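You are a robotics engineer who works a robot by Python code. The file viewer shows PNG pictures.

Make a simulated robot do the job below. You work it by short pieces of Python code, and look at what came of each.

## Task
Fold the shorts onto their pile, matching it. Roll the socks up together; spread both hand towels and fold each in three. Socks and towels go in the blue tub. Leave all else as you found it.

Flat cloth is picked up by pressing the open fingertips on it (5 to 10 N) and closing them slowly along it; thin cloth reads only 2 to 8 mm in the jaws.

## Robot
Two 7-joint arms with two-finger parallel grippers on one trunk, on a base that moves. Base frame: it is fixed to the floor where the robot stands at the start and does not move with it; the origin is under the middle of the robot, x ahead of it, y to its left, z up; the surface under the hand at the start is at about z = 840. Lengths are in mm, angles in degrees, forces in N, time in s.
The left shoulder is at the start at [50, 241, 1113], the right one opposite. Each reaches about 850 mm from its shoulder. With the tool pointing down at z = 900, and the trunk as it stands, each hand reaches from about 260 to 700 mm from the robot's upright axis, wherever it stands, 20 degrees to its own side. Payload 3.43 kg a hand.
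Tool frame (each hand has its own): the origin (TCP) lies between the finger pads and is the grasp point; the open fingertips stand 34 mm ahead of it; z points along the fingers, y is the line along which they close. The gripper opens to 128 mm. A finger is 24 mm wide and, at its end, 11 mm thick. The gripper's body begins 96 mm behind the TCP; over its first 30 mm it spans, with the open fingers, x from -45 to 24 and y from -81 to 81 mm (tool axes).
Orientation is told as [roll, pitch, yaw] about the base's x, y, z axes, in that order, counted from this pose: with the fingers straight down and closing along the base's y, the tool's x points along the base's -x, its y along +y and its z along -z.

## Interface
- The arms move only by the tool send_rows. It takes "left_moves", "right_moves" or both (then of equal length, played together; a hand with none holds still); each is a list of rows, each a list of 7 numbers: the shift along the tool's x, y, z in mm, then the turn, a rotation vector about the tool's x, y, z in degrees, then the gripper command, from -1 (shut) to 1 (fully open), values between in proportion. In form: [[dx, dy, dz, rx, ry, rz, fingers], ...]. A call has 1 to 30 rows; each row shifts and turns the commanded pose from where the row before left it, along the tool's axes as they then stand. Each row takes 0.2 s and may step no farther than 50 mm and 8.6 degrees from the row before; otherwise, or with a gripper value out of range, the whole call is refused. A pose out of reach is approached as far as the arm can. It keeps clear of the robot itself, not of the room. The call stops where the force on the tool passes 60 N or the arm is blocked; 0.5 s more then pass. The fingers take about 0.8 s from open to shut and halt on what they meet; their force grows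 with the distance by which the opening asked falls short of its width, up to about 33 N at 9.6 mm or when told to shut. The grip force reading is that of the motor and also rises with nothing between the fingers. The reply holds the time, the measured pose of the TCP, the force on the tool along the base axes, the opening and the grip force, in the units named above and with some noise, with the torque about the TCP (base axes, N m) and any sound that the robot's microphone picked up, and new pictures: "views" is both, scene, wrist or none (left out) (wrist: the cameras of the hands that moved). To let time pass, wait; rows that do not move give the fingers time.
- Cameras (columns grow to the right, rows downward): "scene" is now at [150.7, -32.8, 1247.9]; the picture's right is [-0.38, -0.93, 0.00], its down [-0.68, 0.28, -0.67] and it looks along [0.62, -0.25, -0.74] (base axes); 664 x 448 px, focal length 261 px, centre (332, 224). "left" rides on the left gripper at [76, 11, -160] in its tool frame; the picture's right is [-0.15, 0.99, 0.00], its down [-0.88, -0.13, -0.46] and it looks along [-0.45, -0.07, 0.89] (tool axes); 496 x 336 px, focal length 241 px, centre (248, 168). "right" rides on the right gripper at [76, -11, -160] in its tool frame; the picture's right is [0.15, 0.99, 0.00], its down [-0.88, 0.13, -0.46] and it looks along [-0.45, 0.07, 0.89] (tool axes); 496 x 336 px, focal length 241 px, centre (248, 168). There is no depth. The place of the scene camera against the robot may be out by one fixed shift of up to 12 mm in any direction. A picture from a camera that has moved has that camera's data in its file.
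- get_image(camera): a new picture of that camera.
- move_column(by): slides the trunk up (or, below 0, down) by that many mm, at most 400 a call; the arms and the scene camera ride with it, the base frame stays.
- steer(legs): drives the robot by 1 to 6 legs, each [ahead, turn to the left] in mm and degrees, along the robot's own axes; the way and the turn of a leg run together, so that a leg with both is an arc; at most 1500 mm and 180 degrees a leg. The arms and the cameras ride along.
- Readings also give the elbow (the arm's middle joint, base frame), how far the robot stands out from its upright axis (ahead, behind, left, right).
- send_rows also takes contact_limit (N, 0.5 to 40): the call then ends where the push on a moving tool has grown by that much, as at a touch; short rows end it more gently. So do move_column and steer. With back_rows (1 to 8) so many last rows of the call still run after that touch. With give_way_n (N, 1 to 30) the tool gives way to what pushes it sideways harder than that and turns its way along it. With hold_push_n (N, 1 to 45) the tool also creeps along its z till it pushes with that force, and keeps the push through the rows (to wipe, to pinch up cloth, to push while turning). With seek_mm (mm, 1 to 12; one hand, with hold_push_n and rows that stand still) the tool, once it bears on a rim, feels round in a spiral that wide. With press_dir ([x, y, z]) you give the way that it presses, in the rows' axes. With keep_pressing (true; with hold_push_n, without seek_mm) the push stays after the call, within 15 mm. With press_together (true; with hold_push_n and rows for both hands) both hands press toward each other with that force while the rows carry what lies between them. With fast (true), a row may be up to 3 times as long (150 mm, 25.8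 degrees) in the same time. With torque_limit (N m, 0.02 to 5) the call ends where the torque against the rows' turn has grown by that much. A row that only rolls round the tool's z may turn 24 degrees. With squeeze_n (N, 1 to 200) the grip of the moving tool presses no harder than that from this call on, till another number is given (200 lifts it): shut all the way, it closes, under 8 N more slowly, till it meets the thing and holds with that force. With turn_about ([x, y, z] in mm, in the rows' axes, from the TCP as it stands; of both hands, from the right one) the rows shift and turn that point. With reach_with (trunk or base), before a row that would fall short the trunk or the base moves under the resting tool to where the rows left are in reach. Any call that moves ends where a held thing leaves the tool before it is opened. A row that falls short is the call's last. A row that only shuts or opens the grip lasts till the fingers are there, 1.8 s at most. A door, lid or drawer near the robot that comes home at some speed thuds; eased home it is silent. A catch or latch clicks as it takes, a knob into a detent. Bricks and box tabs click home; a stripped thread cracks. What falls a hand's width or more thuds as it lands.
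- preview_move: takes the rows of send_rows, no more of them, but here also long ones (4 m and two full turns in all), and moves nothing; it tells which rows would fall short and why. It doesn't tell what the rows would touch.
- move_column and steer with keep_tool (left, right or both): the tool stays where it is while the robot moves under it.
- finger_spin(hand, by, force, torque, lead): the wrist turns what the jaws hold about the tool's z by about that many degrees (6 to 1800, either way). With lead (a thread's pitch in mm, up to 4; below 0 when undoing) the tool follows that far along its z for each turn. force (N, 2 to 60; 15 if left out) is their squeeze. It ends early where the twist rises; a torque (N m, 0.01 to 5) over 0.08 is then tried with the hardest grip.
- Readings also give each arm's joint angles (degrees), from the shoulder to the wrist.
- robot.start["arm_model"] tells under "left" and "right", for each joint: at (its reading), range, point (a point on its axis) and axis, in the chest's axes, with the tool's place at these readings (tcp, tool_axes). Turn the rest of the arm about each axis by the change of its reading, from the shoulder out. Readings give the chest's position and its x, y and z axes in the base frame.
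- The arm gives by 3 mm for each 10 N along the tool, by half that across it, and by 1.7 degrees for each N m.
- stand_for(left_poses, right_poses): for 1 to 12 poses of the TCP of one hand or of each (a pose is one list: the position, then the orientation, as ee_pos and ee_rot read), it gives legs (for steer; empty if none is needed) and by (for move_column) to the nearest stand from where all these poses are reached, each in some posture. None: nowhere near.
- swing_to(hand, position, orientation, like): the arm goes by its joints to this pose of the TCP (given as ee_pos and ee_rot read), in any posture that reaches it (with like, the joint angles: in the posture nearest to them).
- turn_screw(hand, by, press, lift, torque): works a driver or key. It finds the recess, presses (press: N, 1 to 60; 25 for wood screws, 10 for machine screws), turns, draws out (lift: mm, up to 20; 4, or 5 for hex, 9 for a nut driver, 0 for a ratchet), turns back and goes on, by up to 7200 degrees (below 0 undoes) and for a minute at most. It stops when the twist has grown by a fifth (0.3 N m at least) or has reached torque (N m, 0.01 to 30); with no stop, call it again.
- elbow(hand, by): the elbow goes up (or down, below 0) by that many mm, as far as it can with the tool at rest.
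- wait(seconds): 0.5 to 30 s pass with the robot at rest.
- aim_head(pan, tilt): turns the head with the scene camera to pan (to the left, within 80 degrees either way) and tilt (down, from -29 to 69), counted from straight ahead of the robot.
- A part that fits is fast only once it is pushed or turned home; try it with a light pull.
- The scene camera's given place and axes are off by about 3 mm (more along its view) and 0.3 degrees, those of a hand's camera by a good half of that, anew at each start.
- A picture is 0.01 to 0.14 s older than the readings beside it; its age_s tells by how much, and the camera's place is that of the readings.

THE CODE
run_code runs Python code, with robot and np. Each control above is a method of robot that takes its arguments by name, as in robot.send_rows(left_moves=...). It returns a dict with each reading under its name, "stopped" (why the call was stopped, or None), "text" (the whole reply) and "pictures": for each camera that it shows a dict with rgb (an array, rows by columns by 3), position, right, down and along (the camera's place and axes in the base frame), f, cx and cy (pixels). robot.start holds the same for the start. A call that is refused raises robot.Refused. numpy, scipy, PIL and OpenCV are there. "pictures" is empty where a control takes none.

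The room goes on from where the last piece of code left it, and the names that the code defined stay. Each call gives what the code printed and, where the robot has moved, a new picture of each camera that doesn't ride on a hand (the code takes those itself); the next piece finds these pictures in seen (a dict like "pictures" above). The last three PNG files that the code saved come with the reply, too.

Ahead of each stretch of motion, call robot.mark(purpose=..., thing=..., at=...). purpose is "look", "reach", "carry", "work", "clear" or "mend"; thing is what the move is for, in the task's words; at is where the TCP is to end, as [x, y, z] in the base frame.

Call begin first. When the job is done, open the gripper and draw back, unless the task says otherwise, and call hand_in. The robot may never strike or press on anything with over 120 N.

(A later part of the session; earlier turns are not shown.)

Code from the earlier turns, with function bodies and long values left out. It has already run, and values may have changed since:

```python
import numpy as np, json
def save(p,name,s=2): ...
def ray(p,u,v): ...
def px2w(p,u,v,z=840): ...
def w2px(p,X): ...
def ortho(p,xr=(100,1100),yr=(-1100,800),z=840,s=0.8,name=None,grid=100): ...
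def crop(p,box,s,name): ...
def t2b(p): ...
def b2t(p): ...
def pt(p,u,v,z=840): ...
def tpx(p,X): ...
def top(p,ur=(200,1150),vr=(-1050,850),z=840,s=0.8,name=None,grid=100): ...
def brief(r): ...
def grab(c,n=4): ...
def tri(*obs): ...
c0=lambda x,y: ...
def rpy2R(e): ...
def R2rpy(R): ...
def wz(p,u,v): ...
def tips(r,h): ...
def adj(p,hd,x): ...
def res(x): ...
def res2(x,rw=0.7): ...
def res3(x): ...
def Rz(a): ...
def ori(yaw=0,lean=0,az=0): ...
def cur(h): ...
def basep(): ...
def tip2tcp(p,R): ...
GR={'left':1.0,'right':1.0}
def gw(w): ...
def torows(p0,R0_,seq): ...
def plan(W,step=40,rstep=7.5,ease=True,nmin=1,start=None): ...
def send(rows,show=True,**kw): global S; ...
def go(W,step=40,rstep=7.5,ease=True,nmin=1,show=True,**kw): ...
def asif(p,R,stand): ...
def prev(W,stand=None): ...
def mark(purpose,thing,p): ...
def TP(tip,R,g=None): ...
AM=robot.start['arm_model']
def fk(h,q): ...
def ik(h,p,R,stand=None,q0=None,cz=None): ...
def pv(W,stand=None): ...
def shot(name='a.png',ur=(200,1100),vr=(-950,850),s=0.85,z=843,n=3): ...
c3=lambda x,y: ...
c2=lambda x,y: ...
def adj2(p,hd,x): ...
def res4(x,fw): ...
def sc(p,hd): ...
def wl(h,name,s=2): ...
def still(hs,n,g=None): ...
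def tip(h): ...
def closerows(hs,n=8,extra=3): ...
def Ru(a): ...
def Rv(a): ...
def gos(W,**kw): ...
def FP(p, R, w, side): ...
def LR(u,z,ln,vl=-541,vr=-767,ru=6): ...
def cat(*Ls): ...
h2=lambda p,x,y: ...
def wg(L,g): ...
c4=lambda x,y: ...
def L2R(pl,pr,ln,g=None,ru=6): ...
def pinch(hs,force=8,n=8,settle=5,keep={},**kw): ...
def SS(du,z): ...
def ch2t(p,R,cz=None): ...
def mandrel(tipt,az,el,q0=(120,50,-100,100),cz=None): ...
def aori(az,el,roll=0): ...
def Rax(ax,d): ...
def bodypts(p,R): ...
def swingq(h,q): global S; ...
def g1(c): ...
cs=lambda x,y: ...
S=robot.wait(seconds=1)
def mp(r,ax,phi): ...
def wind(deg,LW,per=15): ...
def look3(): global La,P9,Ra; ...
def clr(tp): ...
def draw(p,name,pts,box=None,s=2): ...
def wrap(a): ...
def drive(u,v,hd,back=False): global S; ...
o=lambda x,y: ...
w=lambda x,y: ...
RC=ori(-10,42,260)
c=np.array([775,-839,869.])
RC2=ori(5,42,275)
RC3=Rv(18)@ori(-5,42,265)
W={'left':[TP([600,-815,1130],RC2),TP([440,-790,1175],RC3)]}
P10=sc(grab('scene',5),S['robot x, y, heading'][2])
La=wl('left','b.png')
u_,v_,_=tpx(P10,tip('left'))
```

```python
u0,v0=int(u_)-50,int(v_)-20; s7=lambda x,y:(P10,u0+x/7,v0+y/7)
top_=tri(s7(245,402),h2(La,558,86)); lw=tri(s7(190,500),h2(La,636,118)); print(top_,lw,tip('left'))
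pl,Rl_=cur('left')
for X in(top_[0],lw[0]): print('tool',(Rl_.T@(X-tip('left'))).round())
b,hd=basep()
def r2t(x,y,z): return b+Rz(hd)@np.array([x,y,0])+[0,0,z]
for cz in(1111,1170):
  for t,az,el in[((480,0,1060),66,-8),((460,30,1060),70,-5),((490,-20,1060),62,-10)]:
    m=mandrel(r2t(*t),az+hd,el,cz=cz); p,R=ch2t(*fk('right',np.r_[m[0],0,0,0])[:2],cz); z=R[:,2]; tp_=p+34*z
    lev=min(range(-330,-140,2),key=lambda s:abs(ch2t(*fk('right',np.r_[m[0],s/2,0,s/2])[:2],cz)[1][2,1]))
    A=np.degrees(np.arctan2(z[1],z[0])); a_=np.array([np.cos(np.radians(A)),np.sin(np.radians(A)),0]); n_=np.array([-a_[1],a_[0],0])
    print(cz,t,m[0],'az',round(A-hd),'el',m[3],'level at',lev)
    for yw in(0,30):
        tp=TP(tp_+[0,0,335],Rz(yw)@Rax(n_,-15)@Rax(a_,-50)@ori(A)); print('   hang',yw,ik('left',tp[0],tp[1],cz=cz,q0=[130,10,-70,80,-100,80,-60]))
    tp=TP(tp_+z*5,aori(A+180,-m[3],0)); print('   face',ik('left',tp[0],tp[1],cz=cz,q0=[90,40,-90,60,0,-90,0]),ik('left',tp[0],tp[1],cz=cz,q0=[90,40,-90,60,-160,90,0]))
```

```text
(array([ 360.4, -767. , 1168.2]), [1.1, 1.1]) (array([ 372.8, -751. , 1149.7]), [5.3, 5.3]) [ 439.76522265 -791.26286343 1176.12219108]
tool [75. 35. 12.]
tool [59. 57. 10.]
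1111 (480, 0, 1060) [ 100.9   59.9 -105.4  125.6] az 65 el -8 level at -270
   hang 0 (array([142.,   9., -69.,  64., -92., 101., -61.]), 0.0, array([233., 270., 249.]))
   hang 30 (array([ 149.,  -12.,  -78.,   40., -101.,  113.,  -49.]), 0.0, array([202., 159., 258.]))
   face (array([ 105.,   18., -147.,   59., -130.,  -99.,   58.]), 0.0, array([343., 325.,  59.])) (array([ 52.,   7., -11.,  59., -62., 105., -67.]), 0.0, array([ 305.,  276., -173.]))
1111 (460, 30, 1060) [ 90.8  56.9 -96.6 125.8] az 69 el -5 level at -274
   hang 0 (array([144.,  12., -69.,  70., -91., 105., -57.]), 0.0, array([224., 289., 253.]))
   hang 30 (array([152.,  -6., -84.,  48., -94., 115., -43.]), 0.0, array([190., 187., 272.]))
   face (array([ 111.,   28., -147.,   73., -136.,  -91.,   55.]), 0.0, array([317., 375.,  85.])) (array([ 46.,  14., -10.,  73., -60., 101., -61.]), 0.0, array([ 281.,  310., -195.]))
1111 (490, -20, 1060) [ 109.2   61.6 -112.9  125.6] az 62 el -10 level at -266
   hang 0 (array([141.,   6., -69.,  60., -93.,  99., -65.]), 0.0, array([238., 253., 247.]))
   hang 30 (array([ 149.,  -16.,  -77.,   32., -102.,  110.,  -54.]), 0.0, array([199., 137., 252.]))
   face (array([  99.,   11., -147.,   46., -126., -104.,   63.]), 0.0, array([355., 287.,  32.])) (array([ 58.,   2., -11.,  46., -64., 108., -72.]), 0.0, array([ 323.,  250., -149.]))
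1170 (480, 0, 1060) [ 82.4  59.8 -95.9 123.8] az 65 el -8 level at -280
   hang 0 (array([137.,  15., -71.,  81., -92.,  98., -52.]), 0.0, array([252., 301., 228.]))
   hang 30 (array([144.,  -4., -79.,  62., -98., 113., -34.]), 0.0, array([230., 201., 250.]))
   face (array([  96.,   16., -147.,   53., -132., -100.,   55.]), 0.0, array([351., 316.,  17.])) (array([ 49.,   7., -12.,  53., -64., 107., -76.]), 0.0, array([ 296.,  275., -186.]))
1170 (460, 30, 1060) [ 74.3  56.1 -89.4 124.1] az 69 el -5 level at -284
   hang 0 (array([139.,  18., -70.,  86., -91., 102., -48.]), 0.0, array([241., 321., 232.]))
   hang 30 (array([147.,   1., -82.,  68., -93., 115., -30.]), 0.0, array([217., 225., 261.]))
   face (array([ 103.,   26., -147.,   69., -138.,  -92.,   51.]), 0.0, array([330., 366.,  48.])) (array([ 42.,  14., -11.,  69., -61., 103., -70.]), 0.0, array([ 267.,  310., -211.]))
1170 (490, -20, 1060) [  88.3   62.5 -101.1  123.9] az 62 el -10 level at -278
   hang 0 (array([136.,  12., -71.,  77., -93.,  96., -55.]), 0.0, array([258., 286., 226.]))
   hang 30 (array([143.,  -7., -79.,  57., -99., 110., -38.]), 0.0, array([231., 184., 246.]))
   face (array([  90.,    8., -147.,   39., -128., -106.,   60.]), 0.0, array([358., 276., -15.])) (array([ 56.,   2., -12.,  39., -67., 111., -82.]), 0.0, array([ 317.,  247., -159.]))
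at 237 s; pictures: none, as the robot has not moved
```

```python
import inspect
print(brief(S))
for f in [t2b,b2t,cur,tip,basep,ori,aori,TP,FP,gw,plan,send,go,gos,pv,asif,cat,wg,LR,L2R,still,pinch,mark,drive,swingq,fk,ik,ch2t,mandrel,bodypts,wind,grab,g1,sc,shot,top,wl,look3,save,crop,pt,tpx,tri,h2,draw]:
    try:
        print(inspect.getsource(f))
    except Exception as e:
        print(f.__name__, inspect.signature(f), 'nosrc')
```

```text
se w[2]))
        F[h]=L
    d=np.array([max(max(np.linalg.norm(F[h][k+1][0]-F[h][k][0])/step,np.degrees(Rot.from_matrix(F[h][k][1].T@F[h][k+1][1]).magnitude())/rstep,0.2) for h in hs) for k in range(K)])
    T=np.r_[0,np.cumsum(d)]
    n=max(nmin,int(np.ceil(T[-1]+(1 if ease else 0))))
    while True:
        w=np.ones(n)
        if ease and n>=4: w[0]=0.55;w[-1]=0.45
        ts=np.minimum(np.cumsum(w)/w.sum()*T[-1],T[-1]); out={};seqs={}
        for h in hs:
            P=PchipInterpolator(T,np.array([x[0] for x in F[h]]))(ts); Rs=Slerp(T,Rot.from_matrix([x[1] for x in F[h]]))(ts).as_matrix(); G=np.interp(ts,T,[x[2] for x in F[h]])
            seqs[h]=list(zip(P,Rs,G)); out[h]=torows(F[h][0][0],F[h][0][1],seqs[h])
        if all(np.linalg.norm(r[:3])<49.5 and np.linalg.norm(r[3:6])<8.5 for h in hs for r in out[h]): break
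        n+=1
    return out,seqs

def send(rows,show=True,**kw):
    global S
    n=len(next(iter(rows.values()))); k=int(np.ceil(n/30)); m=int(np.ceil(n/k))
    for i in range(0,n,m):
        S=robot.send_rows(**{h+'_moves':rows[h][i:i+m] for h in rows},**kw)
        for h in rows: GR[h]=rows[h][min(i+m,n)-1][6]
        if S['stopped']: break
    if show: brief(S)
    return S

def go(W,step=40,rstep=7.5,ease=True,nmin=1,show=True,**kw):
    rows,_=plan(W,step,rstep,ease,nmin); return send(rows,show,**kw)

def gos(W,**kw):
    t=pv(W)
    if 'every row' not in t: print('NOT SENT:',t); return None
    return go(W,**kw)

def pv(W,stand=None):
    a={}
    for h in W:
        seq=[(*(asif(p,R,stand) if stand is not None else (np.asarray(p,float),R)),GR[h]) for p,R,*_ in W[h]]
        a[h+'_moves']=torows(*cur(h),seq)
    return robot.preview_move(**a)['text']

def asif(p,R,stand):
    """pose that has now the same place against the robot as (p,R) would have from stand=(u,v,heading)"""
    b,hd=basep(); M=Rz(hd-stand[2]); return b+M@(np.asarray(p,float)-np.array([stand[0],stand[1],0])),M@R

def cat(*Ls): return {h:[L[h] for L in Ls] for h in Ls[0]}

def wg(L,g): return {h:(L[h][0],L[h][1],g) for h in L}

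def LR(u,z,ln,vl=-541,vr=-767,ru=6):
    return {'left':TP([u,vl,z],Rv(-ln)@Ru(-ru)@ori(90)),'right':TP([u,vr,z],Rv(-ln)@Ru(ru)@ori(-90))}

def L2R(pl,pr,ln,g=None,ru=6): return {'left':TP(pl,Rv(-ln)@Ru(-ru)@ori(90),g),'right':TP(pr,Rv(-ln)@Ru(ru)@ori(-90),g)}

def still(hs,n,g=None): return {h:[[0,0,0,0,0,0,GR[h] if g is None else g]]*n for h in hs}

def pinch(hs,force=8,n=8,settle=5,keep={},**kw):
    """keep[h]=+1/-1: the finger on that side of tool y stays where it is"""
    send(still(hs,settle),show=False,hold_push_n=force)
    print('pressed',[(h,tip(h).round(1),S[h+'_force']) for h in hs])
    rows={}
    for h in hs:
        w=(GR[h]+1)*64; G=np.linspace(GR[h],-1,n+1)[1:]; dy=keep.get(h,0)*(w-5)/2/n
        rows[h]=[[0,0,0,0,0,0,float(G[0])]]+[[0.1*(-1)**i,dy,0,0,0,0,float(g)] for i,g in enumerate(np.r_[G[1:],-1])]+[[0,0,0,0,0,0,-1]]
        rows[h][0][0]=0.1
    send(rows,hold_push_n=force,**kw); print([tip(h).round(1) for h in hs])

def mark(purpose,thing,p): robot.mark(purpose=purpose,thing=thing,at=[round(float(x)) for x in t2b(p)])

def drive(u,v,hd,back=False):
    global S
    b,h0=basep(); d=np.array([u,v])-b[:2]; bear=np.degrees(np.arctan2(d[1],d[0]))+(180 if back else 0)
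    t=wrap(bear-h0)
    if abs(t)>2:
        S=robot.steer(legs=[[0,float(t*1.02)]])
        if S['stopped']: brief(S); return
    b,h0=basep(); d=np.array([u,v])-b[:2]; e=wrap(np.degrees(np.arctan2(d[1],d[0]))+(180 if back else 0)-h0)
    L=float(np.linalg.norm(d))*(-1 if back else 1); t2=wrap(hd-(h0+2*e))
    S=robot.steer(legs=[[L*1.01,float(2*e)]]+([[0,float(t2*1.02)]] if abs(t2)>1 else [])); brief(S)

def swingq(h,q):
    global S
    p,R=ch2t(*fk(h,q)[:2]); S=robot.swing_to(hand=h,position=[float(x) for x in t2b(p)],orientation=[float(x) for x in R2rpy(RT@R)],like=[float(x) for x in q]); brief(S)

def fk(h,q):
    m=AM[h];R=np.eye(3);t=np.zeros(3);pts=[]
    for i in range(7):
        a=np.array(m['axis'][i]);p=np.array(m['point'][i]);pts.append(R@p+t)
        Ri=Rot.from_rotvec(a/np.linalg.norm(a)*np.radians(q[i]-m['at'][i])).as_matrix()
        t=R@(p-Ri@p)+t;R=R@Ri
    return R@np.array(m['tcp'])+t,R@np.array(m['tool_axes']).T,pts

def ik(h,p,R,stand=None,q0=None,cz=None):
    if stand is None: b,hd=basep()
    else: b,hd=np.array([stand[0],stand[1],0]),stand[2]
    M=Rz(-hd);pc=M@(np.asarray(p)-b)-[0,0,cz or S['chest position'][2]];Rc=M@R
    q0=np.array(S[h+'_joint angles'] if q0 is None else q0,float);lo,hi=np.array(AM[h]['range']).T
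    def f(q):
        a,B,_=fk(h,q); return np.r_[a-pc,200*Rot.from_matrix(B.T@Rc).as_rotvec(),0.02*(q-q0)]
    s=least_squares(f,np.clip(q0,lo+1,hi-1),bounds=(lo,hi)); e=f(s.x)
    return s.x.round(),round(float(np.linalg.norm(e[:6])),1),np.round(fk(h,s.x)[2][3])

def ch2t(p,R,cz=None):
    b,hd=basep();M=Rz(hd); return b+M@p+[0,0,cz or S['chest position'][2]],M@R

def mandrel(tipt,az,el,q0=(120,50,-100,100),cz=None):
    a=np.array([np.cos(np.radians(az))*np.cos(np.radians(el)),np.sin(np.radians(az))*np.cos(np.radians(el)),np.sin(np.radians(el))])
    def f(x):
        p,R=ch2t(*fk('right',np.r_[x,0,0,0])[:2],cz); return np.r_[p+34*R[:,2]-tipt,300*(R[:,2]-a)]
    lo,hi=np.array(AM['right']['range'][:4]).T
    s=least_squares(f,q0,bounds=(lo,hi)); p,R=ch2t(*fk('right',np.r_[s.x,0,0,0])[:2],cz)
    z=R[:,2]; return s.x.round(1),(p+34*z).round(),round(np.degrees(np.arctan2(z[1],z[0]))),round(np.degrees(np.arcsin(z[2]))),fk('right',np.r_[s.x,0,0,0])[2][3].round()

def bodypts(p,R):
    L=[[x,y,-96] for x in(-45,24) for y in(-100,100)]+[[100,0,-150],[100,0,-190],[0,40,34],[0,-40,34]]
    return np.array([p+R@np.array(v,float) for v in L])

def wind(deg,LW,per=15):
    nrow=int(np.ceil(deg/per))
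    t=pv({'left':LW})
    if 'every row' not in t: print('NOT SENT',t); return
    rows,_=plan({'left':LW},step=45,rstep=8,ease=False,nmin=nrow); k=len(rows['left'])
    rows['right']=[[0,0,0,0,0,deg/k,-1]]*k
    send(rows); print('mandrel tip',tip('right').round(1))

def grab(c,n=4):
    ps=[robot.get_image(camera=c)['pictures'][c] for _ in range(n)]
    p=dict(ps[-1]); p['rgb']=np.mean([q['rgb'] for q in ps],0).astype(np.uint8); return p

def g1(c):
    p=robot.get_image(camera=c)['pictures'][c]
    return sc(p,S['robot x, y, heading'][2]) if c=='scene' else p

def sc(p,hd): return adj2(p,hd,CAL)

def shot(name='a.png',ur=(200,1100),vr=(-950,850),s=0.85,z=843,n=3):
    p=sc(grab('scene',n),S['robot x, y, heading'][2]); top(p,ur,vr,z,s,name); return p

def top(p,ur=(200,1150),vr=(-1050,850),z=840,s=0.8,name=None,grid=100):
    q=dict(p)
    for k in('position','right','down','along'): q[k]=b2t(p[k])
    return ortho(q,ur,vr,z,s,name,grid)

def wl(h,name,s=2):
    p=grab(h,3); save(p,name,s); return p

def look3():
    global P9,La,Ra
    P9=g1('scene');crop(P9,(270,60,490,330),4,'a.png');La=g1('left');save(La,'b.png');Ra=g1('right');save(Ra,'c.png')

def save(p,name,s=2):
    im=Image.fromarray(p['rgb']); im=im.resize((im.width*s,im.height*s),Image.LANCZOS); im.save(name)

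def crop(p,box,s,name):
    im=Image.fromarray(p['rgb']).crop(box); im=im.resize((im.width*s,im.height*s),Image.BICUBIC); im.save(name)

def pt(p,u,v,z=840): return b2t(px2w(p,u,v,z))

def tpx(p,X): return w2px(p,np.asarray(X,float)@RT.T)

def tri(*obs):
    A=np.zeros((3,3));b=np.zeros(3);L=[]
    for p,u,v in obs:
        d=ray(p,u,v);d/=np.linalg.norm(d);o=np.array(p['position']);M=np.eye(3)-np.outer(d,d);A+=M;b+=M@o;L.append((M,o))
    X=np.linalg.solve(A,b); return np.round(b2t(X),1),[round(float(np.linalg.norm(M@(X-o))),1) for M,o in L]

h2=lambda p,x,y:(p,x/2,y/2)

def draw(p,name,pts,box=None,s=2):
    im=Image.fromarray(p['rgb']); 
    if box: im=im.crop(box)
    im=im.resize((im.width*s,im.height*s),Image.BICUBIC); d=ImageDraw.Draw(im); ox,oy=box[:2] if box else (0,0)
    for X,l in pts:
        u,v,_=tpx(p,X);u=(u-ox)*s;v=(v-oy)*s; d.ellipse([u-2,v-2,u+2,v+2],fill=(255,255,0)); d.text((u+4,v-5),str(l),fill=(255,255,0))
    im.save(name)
at 237 s; pictures: none, as the robot has not moved
```

```python
brief(S)
P9=g1('scene');save(P9,'a.png',2);La=g1('left');save(La,'b.png');Ra=g1('right');save(Ra,'c.png')
```

```text
t 236.5 stopped None
left [ 449.5 -768.6 1199.5] [-43.7, 18.0, -24.0] F [-0.1, -1.8, -1.6] w 5.7 gf 26.3 q [105.3, 92.8, -49.7, 110.6, -46.7, 96.7, -79.6] elb [ 497. -429. 1123.]
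right [   37.6 -1171.3   995.8] [3.5, 1.5, -84.5] F [-0.6, -0.4, 0.7] w 14.3 gf 0.0 q [106.8, 48.6, -90.2, 100.2, -73.7, 97.9, -120.2] elb [ -264. -1130.  1174.]
base [   1. -674.] -59.4 chest z 1110.8
  >> left joints allow a turn about the tool's z of: [90.0, -250.0]
  >> stops so far: 1
at 238 s; pictures: a.png, b.png, c.png
```

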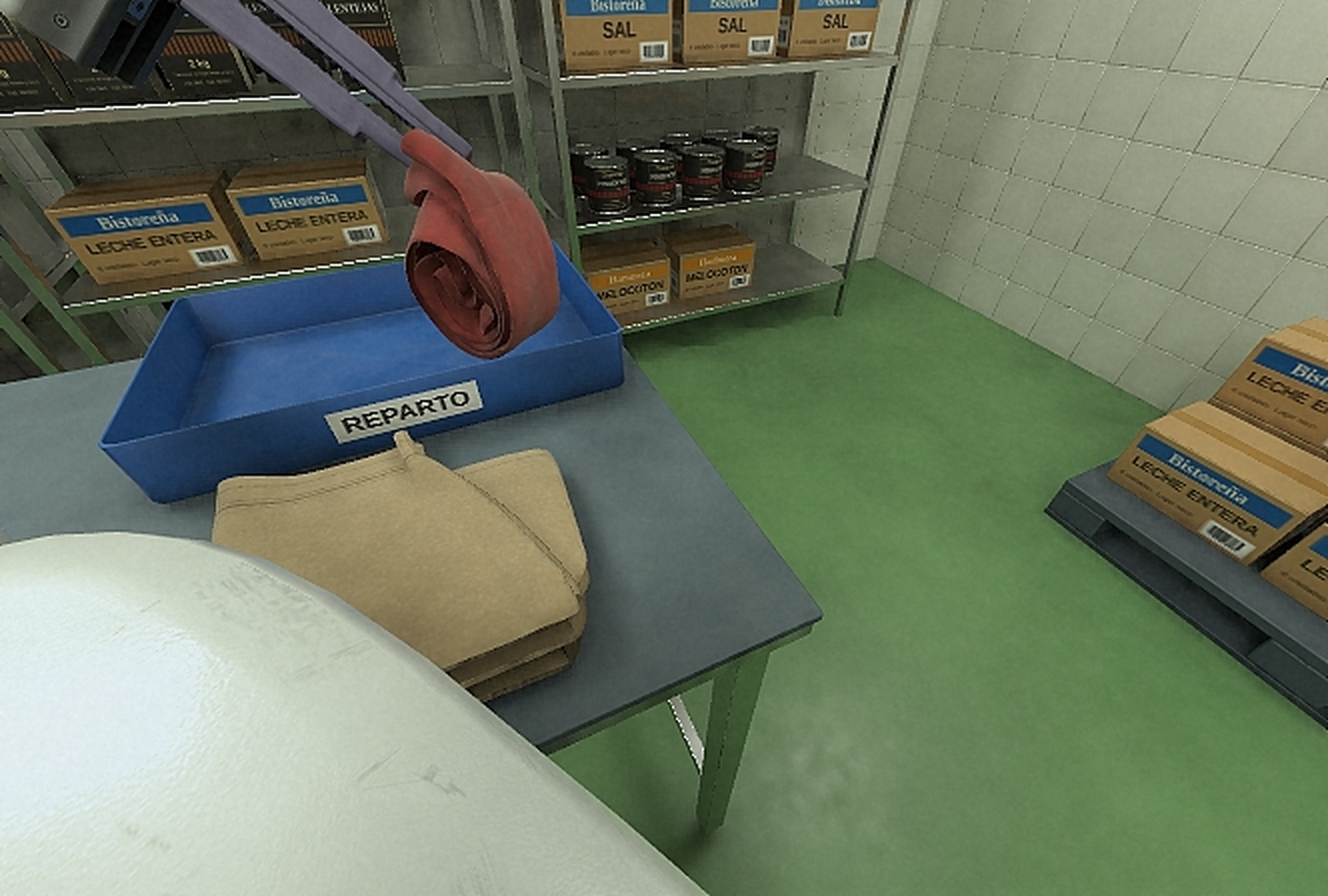

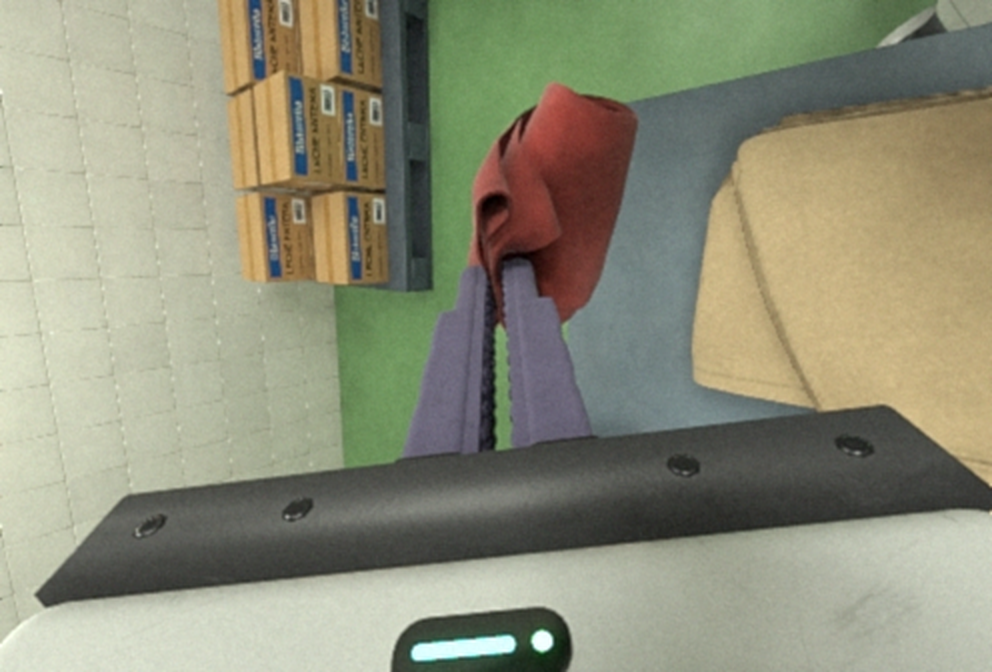

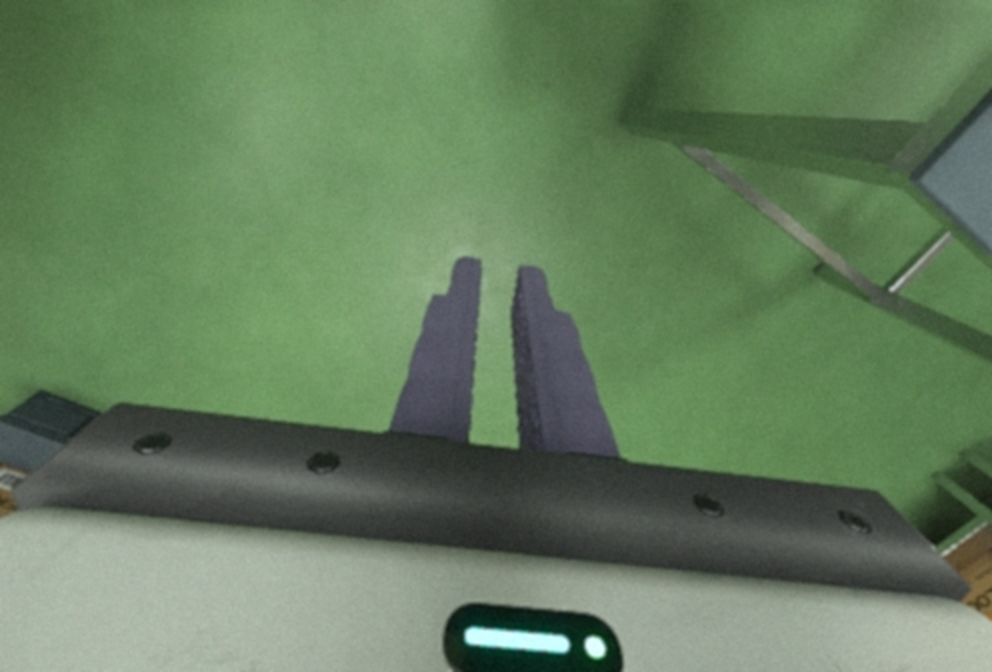

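```python
P9=sc(grab('scene',10),S['robot x, y, heading'][2]);crop(P9,(185,50,305,195),8,'a.png')
La=grab('left',8);crop(La,(210,30,340,180),7,'b.png')
```

```text
at 238 s; pictures: a.png, b.png
```

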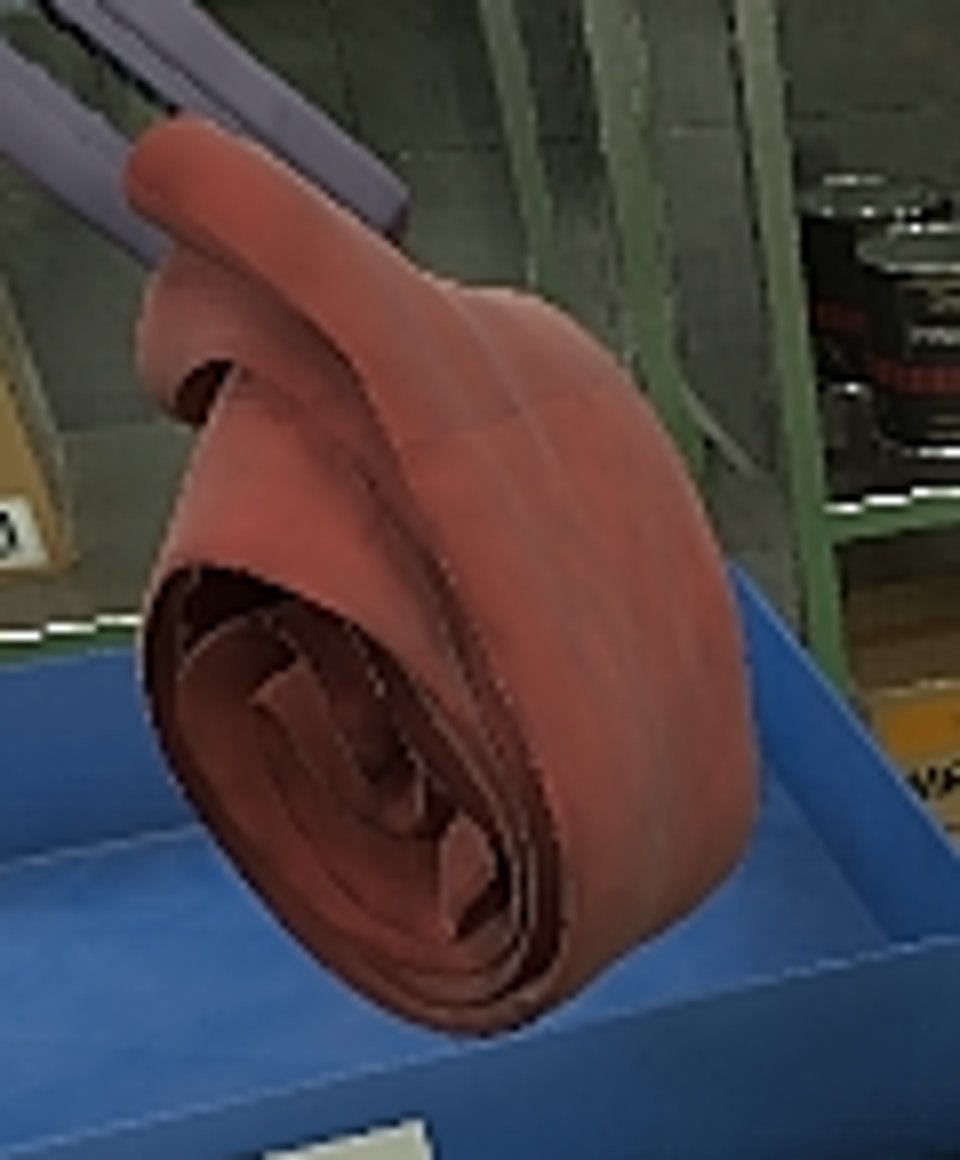

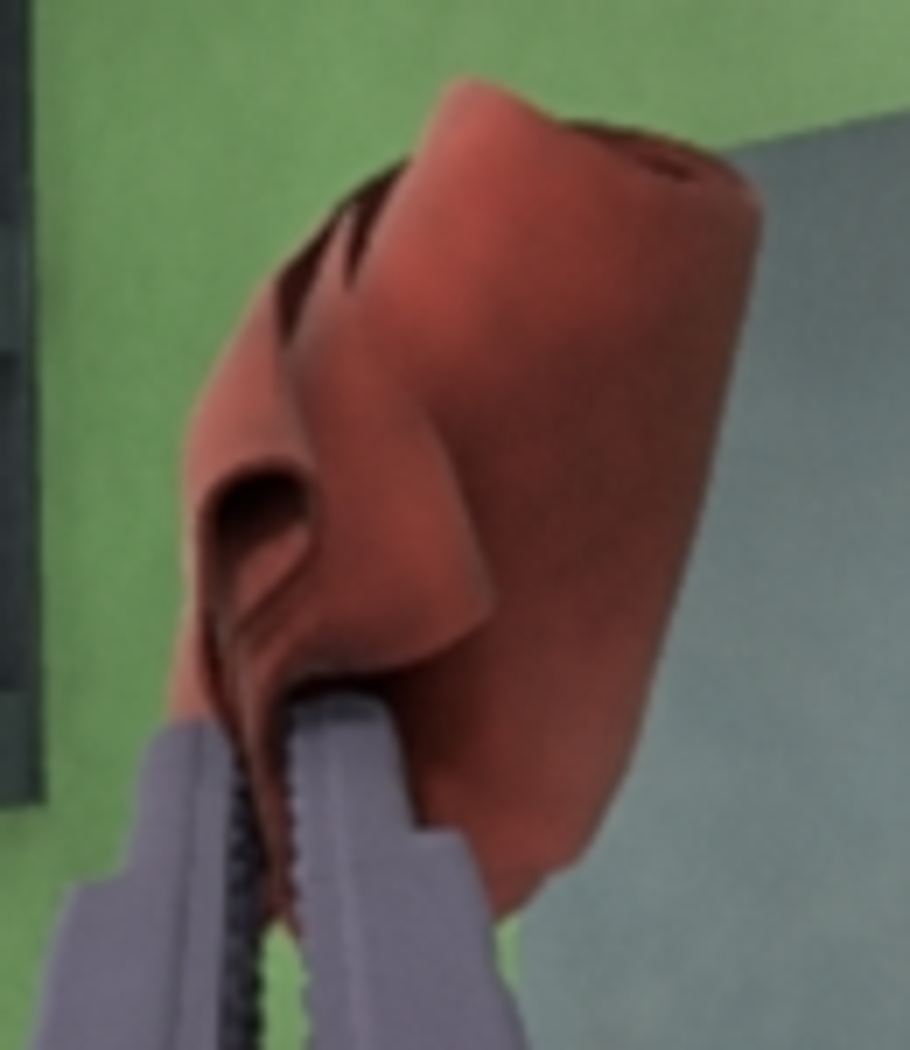

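```python
sx=lambda x,y:(P9,185+x/8,50+y/8); lx=lambda x,y:(La,210+x/7,30+y/7)
pL,RL=cur('left'); tL=tip('left')
for nm,a_,b_ in [('top',sx(185,570),lx(465,80)),('bot',sx(470,1030),lx(755,200)),('cuffB',sx(130,165),lx(235,480)),('cuffA',sx(170,410),lx(490,610))]:
    X,e=tri(a_,b_); print(nm,X,e,(RL.T@(X-tL)).round())
print(RL.round(2))
print(AM['right']['range'],AM['left']['range'])
for q_ in [(100.9,59.9,-105.4,125.6,-135,0,-135)]:
    p_,R_,pts=fk('right',q_); print(p_+34*R_[:,2],R_.round(2))
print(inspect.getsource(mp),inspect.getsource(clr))
```

```text
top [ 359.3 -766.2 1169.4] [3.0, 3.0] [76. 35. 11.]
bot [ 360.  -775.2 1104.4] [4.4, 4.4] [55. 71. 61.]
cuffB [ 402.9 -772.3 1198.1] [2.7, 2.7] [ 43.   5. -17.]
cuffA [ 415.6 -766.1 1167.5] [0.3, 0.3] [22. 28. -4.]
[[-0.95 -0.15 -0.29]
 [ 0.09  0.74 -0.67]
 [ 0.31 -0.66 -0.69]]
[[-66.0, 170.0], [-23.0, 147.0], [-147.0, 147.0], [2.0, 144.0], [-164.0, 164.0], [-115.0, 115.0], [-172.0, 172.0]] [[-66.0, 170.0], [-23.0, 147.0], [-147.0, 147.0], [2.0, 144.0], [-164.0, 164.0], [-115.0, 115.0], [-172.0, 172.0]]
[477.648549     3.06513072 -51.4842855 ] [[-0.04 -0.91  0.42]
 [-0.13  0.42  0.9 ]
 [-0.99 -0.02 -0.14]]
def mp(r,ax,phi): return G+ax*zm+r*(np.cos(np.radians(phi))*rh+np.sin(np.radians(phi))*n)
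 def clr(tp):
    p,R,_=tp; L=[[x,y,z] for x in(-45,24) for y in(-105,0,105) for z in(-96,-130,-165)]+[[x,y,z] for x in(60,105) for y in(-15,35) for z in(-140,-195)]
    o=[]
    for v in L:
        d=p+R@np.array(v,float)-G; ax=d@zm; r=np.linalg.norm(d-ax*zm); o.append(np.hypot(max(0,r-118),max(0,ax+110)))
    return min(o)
at 238 s; pictures: none, as the robot has not moved
```

```python
for nm,a_,b_ in [('farbot',sx(755,840),lx(590,860)),('bot2',sx(540,1000),lx(760,210)),('farbot2',sx(740,870),lx(630,770))]:
    X,e=tri(a_,b_); print(nm,X,e,(RL.T@(X-tL)).round())
print(b2t(P9['position']),b2t(La['position']))
C0=np.array([360,-771,1137.])
def cyl(C,ax,ra,rb,L,tilt):
    ax=ax/np.linalg.norm(ax); e1=np.array([0,0,1.])-ax*ax[2]; e1/=np.linalg.norm(e1); e2=np.cross(ax,e1)
    f1=np.cos(np.radians(tilt))*e1+np.sin(np.radians(tilt))*e2; f2=np.cross(ax,f1)
    return [(C+ax*l+ra*np.cos(t)*f1+rb*np.sin(t)*f2,'') for l in (0,L) for t in np.linspace(0,2*np.pi,24,endpoint=False)]
pts=cyl(C0,np.array([1,-0.15,0.05]),33,24,75,-15)
draw(P9,'a.png',pts,(185,50,305,195),6); draw(La,'b.png',pts,(210,30,340,180),6)
```

```text
farbot [ 459.4 -830.  1066.7] [11.3, 11.3] [-56.  40.  96.]
bot2 [ 361.3 -780.5 1103.1] [9.2, 9.2] [53. 67. 65.]
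farbot2 [ 442.3 -821.9 1070. ] [12.7, 12.7] [-38.  47.  93.]
[ 121.17452048 -770.86541929 1247.1       ] [ 420.28968632 -647.49963673 1326.2       ]
at 238 s; pictures: a.png, b.png
```

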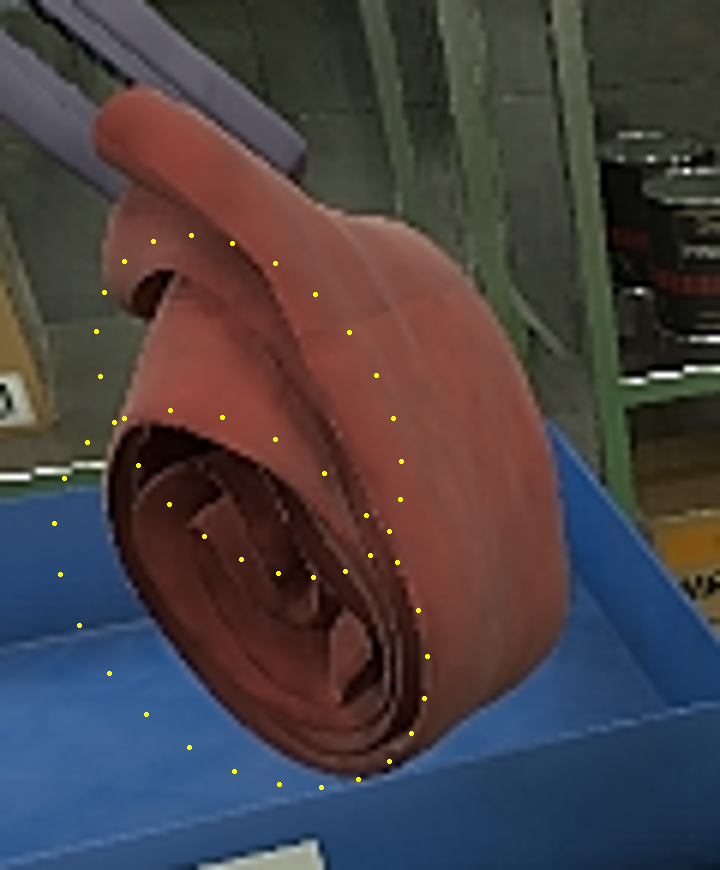

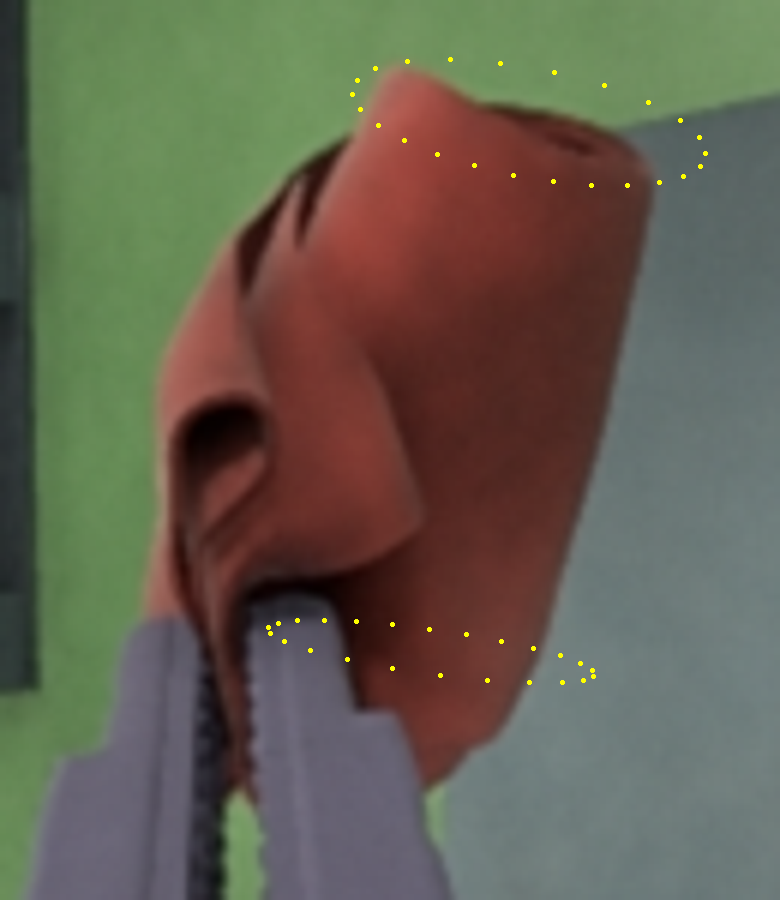

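```python
C0=np.array([362,-775,1137.]); ax0=np.array([1,-0.4,-0.15]); ax0/=np.linalg.norm(ax0)
pts=cyl(C0,ax0,32,17,45,-22)+cyl(C0+ax0*45,ax0,32,17,45,-22)
draw(P9,'a.png',pts,(185,50,305,195),6); draw(La,'b.png',pts,(210,30,340,180),6)
print(RL.T@ax0,RL.T@(C0-tL))
```

```text
[-0.94532551 -0.31658886  0.07830183] [62.96711883 49.16834737 38.21088822]
at 238 s; pictures: a.png, b.png
```

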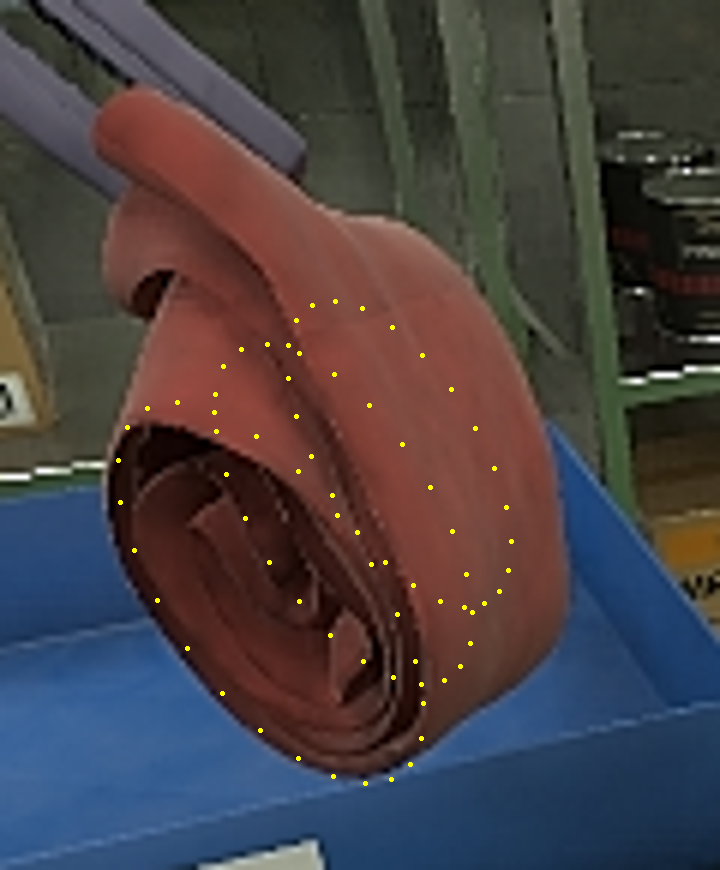

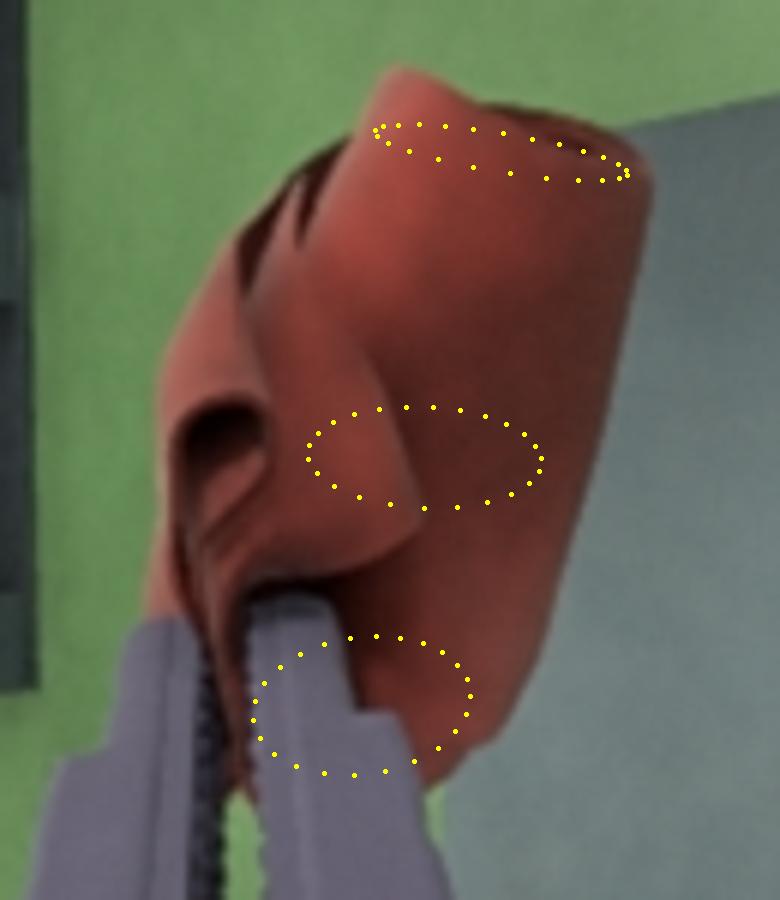

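```python
Ct=RL.T@(C0-tL); axt=RL.T@ax0   # roll's open end and axis in the left tool frame
mark('mend','socks',(480,-716,1060))
S=robot.steer(legs=[[0,55]]); brief(S)
```

```text
t 240.8 stopped None
left [ 341.5 -361.5 1199.3] [-43.7, 18.0, 30.3] F [-0.7, 1.0, -0.3] w 5.7 gf 25.6 q [105.3, 92.9, -49.7, 110.5, -46.7, 96.7, -79.8] elb [  93. -126. 1123.]
right [ 427.6 -932.   995.7] [3.4, 1.5, -30.3] F [0.2, -0.3, 0.8] w 14.3 gf 0.0 q [106.7, 48.5, -90.2, 100.2, -73.7, 97.9, -120.2] elb [  219. -1152.  1174.]
base [  -2. -673.] -4.9 chest z 1110.8
  >> stops so far: 1
at 241 s; pictures: scene
```

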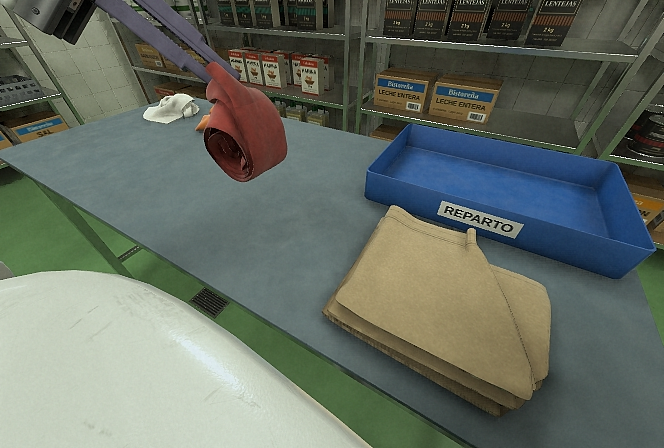

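```python
qM=np.array((100.9,59.9,-105.4,125.6,-135,0,-135)); q0=np.array(S['right_joint angles'])
for s_ in np.linspace(0,1,11):
    p_,R_=ch2t(*fk('right',q0+(qM-q0)*s_)[:2]); B=bodypts(p_,R_); print(round(s_,1),(p_+34*R_[:,2]).round(),B[:,2].min().round())
```

```text
0.0 [ 427. -931.  962.] 959.0
0.1 [ 464. -920.  950.] 945.0
0.2 [ 498. -907.  946.] 939.0
0.3 [ 527. -892.  949.] 941.0
0.4 [ 550. -873.  958.] 948.0
0.5 [ 564. -850.  971.] 962.0
0.6 [ 568. -824.  988.] 979.0
0.7 [ 562. -795. 1007.] 999.0
0.8 [ 544. -765. 1025.] 997.0
0.9 [ 514. -737. 1043.] 990.0
1.0 [ 474. -711. 1059.] 986.0
at 241 s; pictures: none, as the robot has not moved
```

```python
swingq('right',qM)
pR,RR=cur('right'); G=tip('right'); zm=RR[:,2]
pL,RL=cur('left'); axw=RL@axt
dz=np.degrees(np.arctan2(zm[1],zm[0])-np.arctan2(axw[1],axw[0])); print(dz,axw,zm)
RN=Rz(dz)@RL
tN=G+zm*60+np.array([0,0,-8])-RN@Ct
print(tN,ik('left',TP(tN,RN)[0],RN))
print(pv({'left':[TP(tN,RN,-1)]}))
```

```text
t 243.7 stopped None
left [ 341.8 -361.6 1199.2] [-43.6, 18.0, 30.2] F [2.0, 0.3, -1.4] w 5.7 gf 25.5 q [105.2, 92.9, -49.7, 110.5, -46.7, 96.7, -79.8] elb [  93. -126. 1123.]
right [ 457.2 -739.9 1064.3] [-8.5, -81.9, 49.5] F [2.7, -1.7, -0.5] w 14.3 gf 0.2 q [101.1, 60.1, -105.5, 125.8, -133.0, 0.1, -137.1] elb [  173. -1189.  1139.]
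base [  -2. -673.] -5.0 chest z 1110.8
  >> stops so far: 1
27.33521281555377 [ 0.83638272  0.53038343 -0.1384101 ] [ 0.49937174  0.85510727 -0.13935355]
[ 531.82255657 -585.04675378 1082.30768322] (array([  97.,   53.,  -65.,  120., -102.,   79.,  -22.]), 0.0, array([250., 477.,  32.]))
every row is in reach
at 244 s; pictures: scene
```

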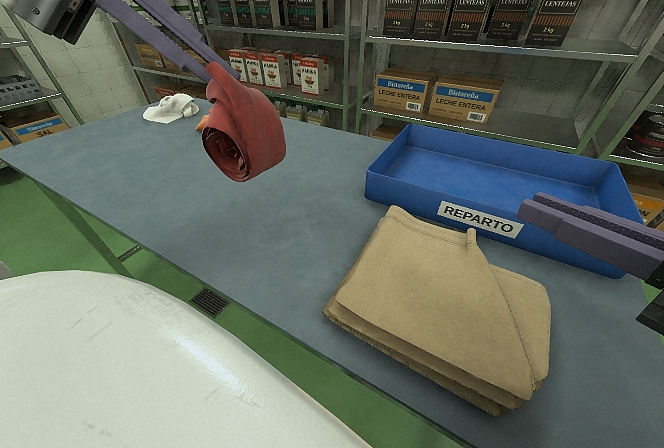

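```python
gos({'left':[TP(tN,RN,-1)]},step=40)
Ra=grab('right',8); P9=sc(grab('scene',6),S['robot x, y, heading'][2]); La=grab('left',4)
x,y,_=tpx(Ra,G+zm*60); print(x,y); x,y=int(x),int(y)
crop(Ra,(x-60,y-60,x+60,y+60),8,'a.png'); boxR=(x-60,y-60,x+60,y+60)
x,y,_=tpx(P9,G+zm*70); x,y=int(x),int(y); boxS=(x-80,y-70,x+80,y+60); crop(P9,boxS,6,'b.png'); save(La,'c.png')
```

```text
t 245.9 stopped None
left [ 510.6 -572.7 1106.3] [-43.5, 18.1, 57.4] F [1.5, 1.1, -0.7] w 5.5 gf 26.0 q [99.0, 52.9, -67.7, 120.2, -101.2, 77.8, -22.0] elb [ 289. -218. 1150.]
right [ 457.4 -740.  1064.3] [-7.6, -81.9, 48.6] F [1.8, -1.3, 0.0] w 14.3 gf 0.1 q [101.2, 60.1, -105.6, 125.8, -132.9, 0.2, -137.1] elb [  173. -1189.  1139.]
base [  -2. -673.] -5.0 chest z 1110.7
  >> left joints allow a turn about the tool's z of: [150.0, -210.0]
  >> stops so far: 1
248.2884893169637 125.77487214931335
at 247 s; pictures: scene, a.png, b.png, c.png
```

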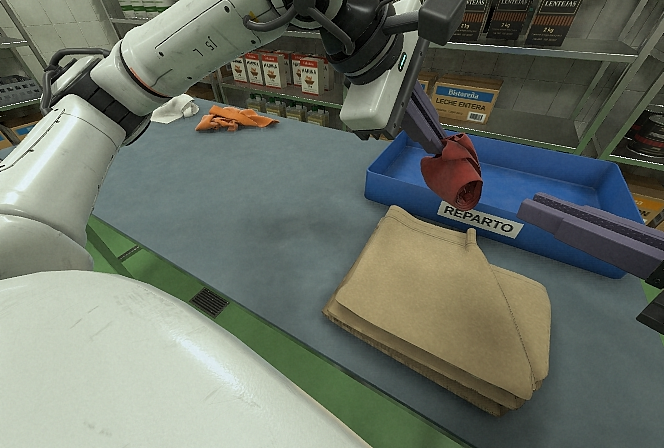

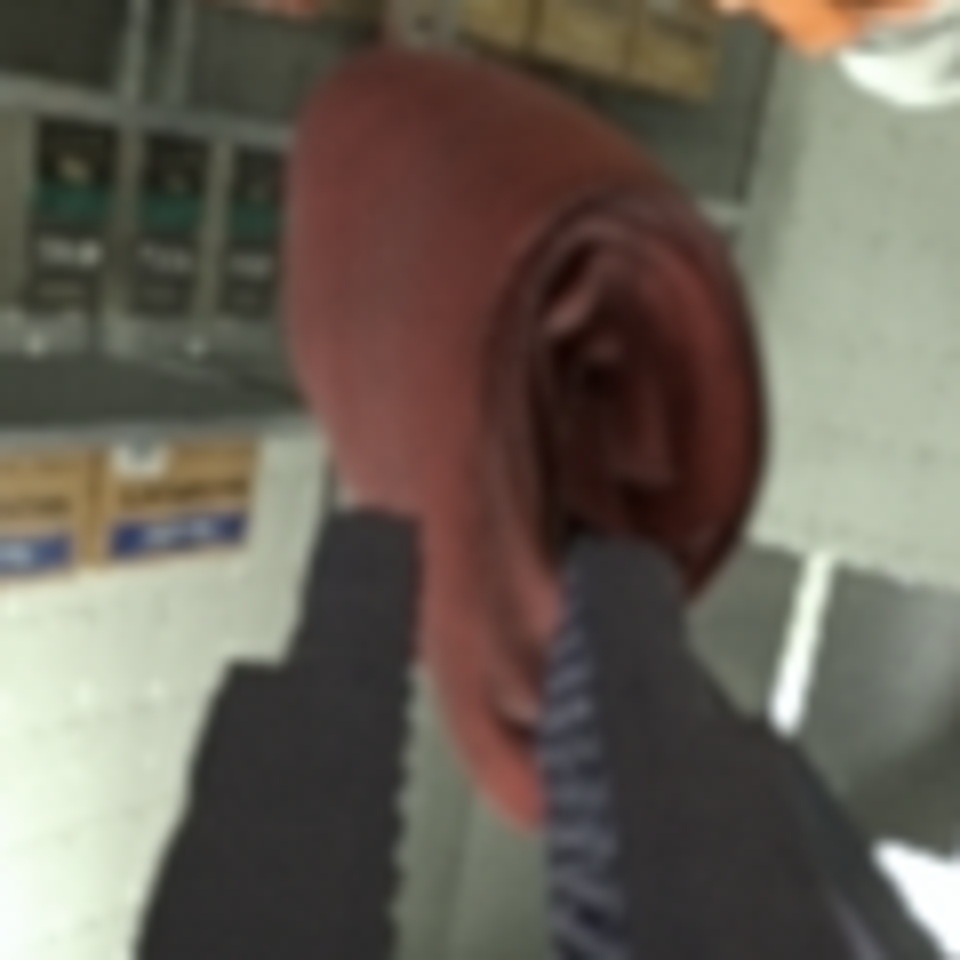

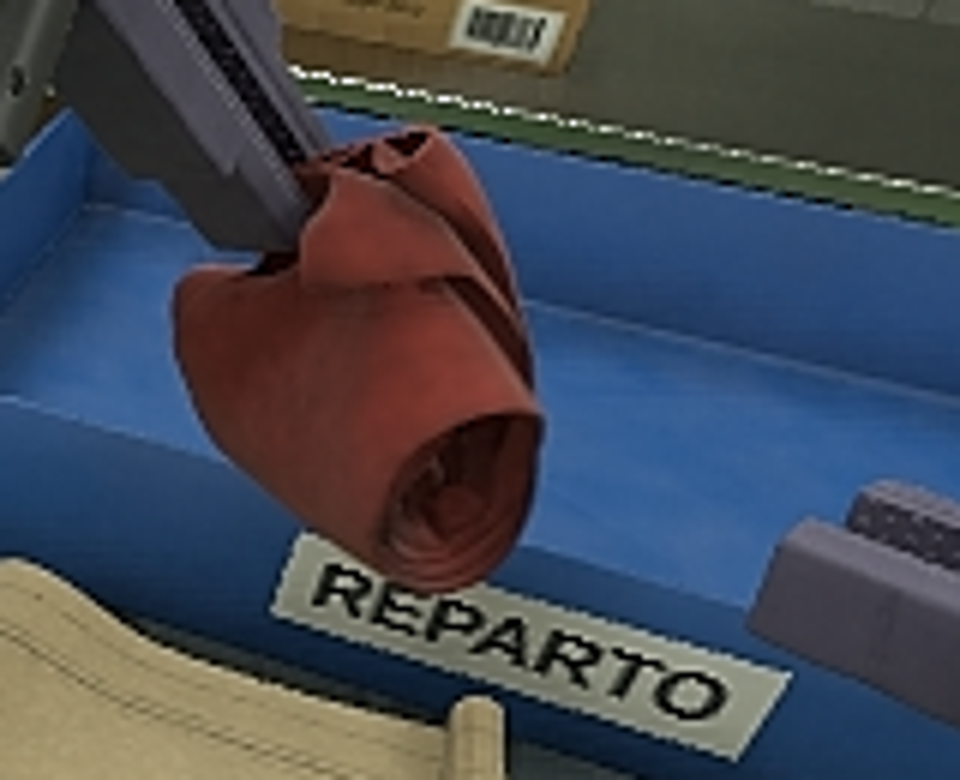

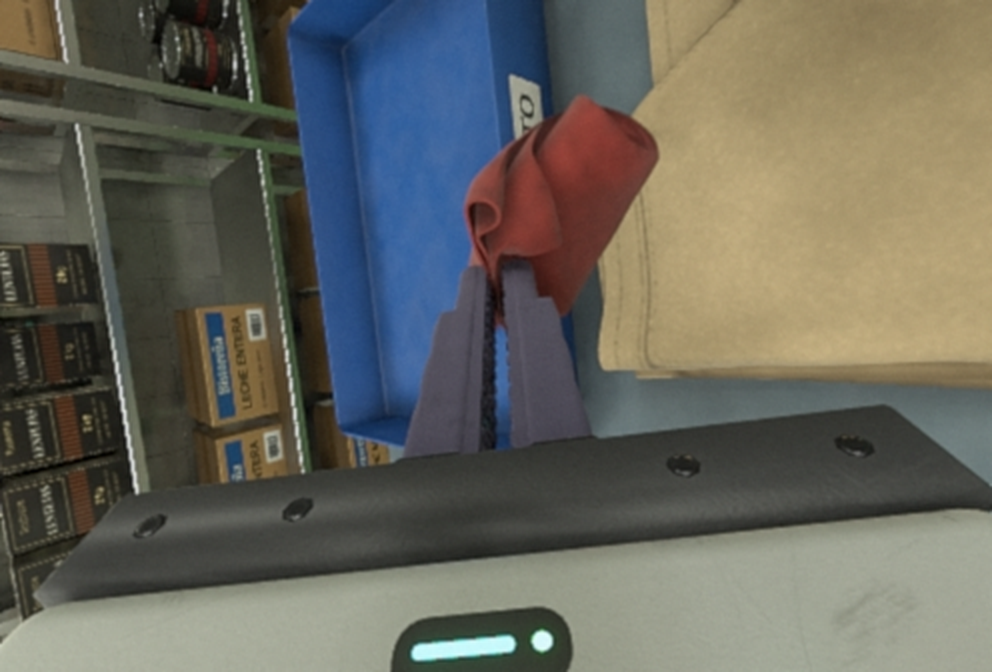

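```python
La=grab('left',6)
rx=lambda x,y:(Ra,boxR[0]+x/8,boxR[1]+y/8); sx=lambda x,y:(P9,boxS[0]+x/6,boxS[1]+y/6)
G=tip('right'); zm=cur('right')[1][:,2]
up=np.array([0,0,1.])-zm*zm[2]; up/=np.linalg.norm(up); rt=np.cross(zm,up)
def mf(X): d=np.asarray(X)-G; return np.array([d@zm,d@rt,d@up]).round(1)
def fm(a_,r_,u_): return G+a_*zm+r_*rt+u_*up
for nm,obs in [('bot',[rx(610,185),sx(445,592),h2(La,655,150)]),('top',[sx(535,413),h2(La,583,97)]),('cuffB',[sx(432,130),h2(La,478,200),rx(540,830)]),('cuffA',[sx(300,280),h2(La,560,240)]),('heel',[sx(180,280),h2(La,560,318)])]:
    X,e=tri(*obs); print(nm,X,e,mf(X))
print('left tip',mf(tip('left')), [mf(G+cur('left')[1][:,i]*100) for i in range(3)])
print(mf(b2t(P9['position'])),mf(b2t(Ra['position'])),mf(b2t(La['position'])))
```

```text
bot [ 494.7 -651.4 1009.2] [2.5, 6.8, 8.5] [ 68.1 -12.4 -41.2]
top [ 493.5 -657.7 1063.4] [1.3, 1.3] [ 54.5 -10.3  11.6]
cuffB [ 506.8 -616.8 1112.7] [2.4, 1.1, 2.0] [ 89.3 -19.4  66.3]
cuffA [ 499.5 -602.3 1078.3] [1.0, 1.0] [102.8 -33.   33.4]
heel [ 513.6 -572.7 1064.4] [2.6, 2.6] [137.1 -35.8  24.2]
left tip [132.3 -13.7  42.2] [array([-94.6,  27. ,  18. ]), array([-31.5, -63.5, -70.5]), array([  7.6,  72.4, -68.6])]
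[-118.3 -319.5  172.6] [-192.7   13.3  -76.4] [  42.8 -141.3  181.6]
at 247 s; pictures: none, as the robot has not moved
```

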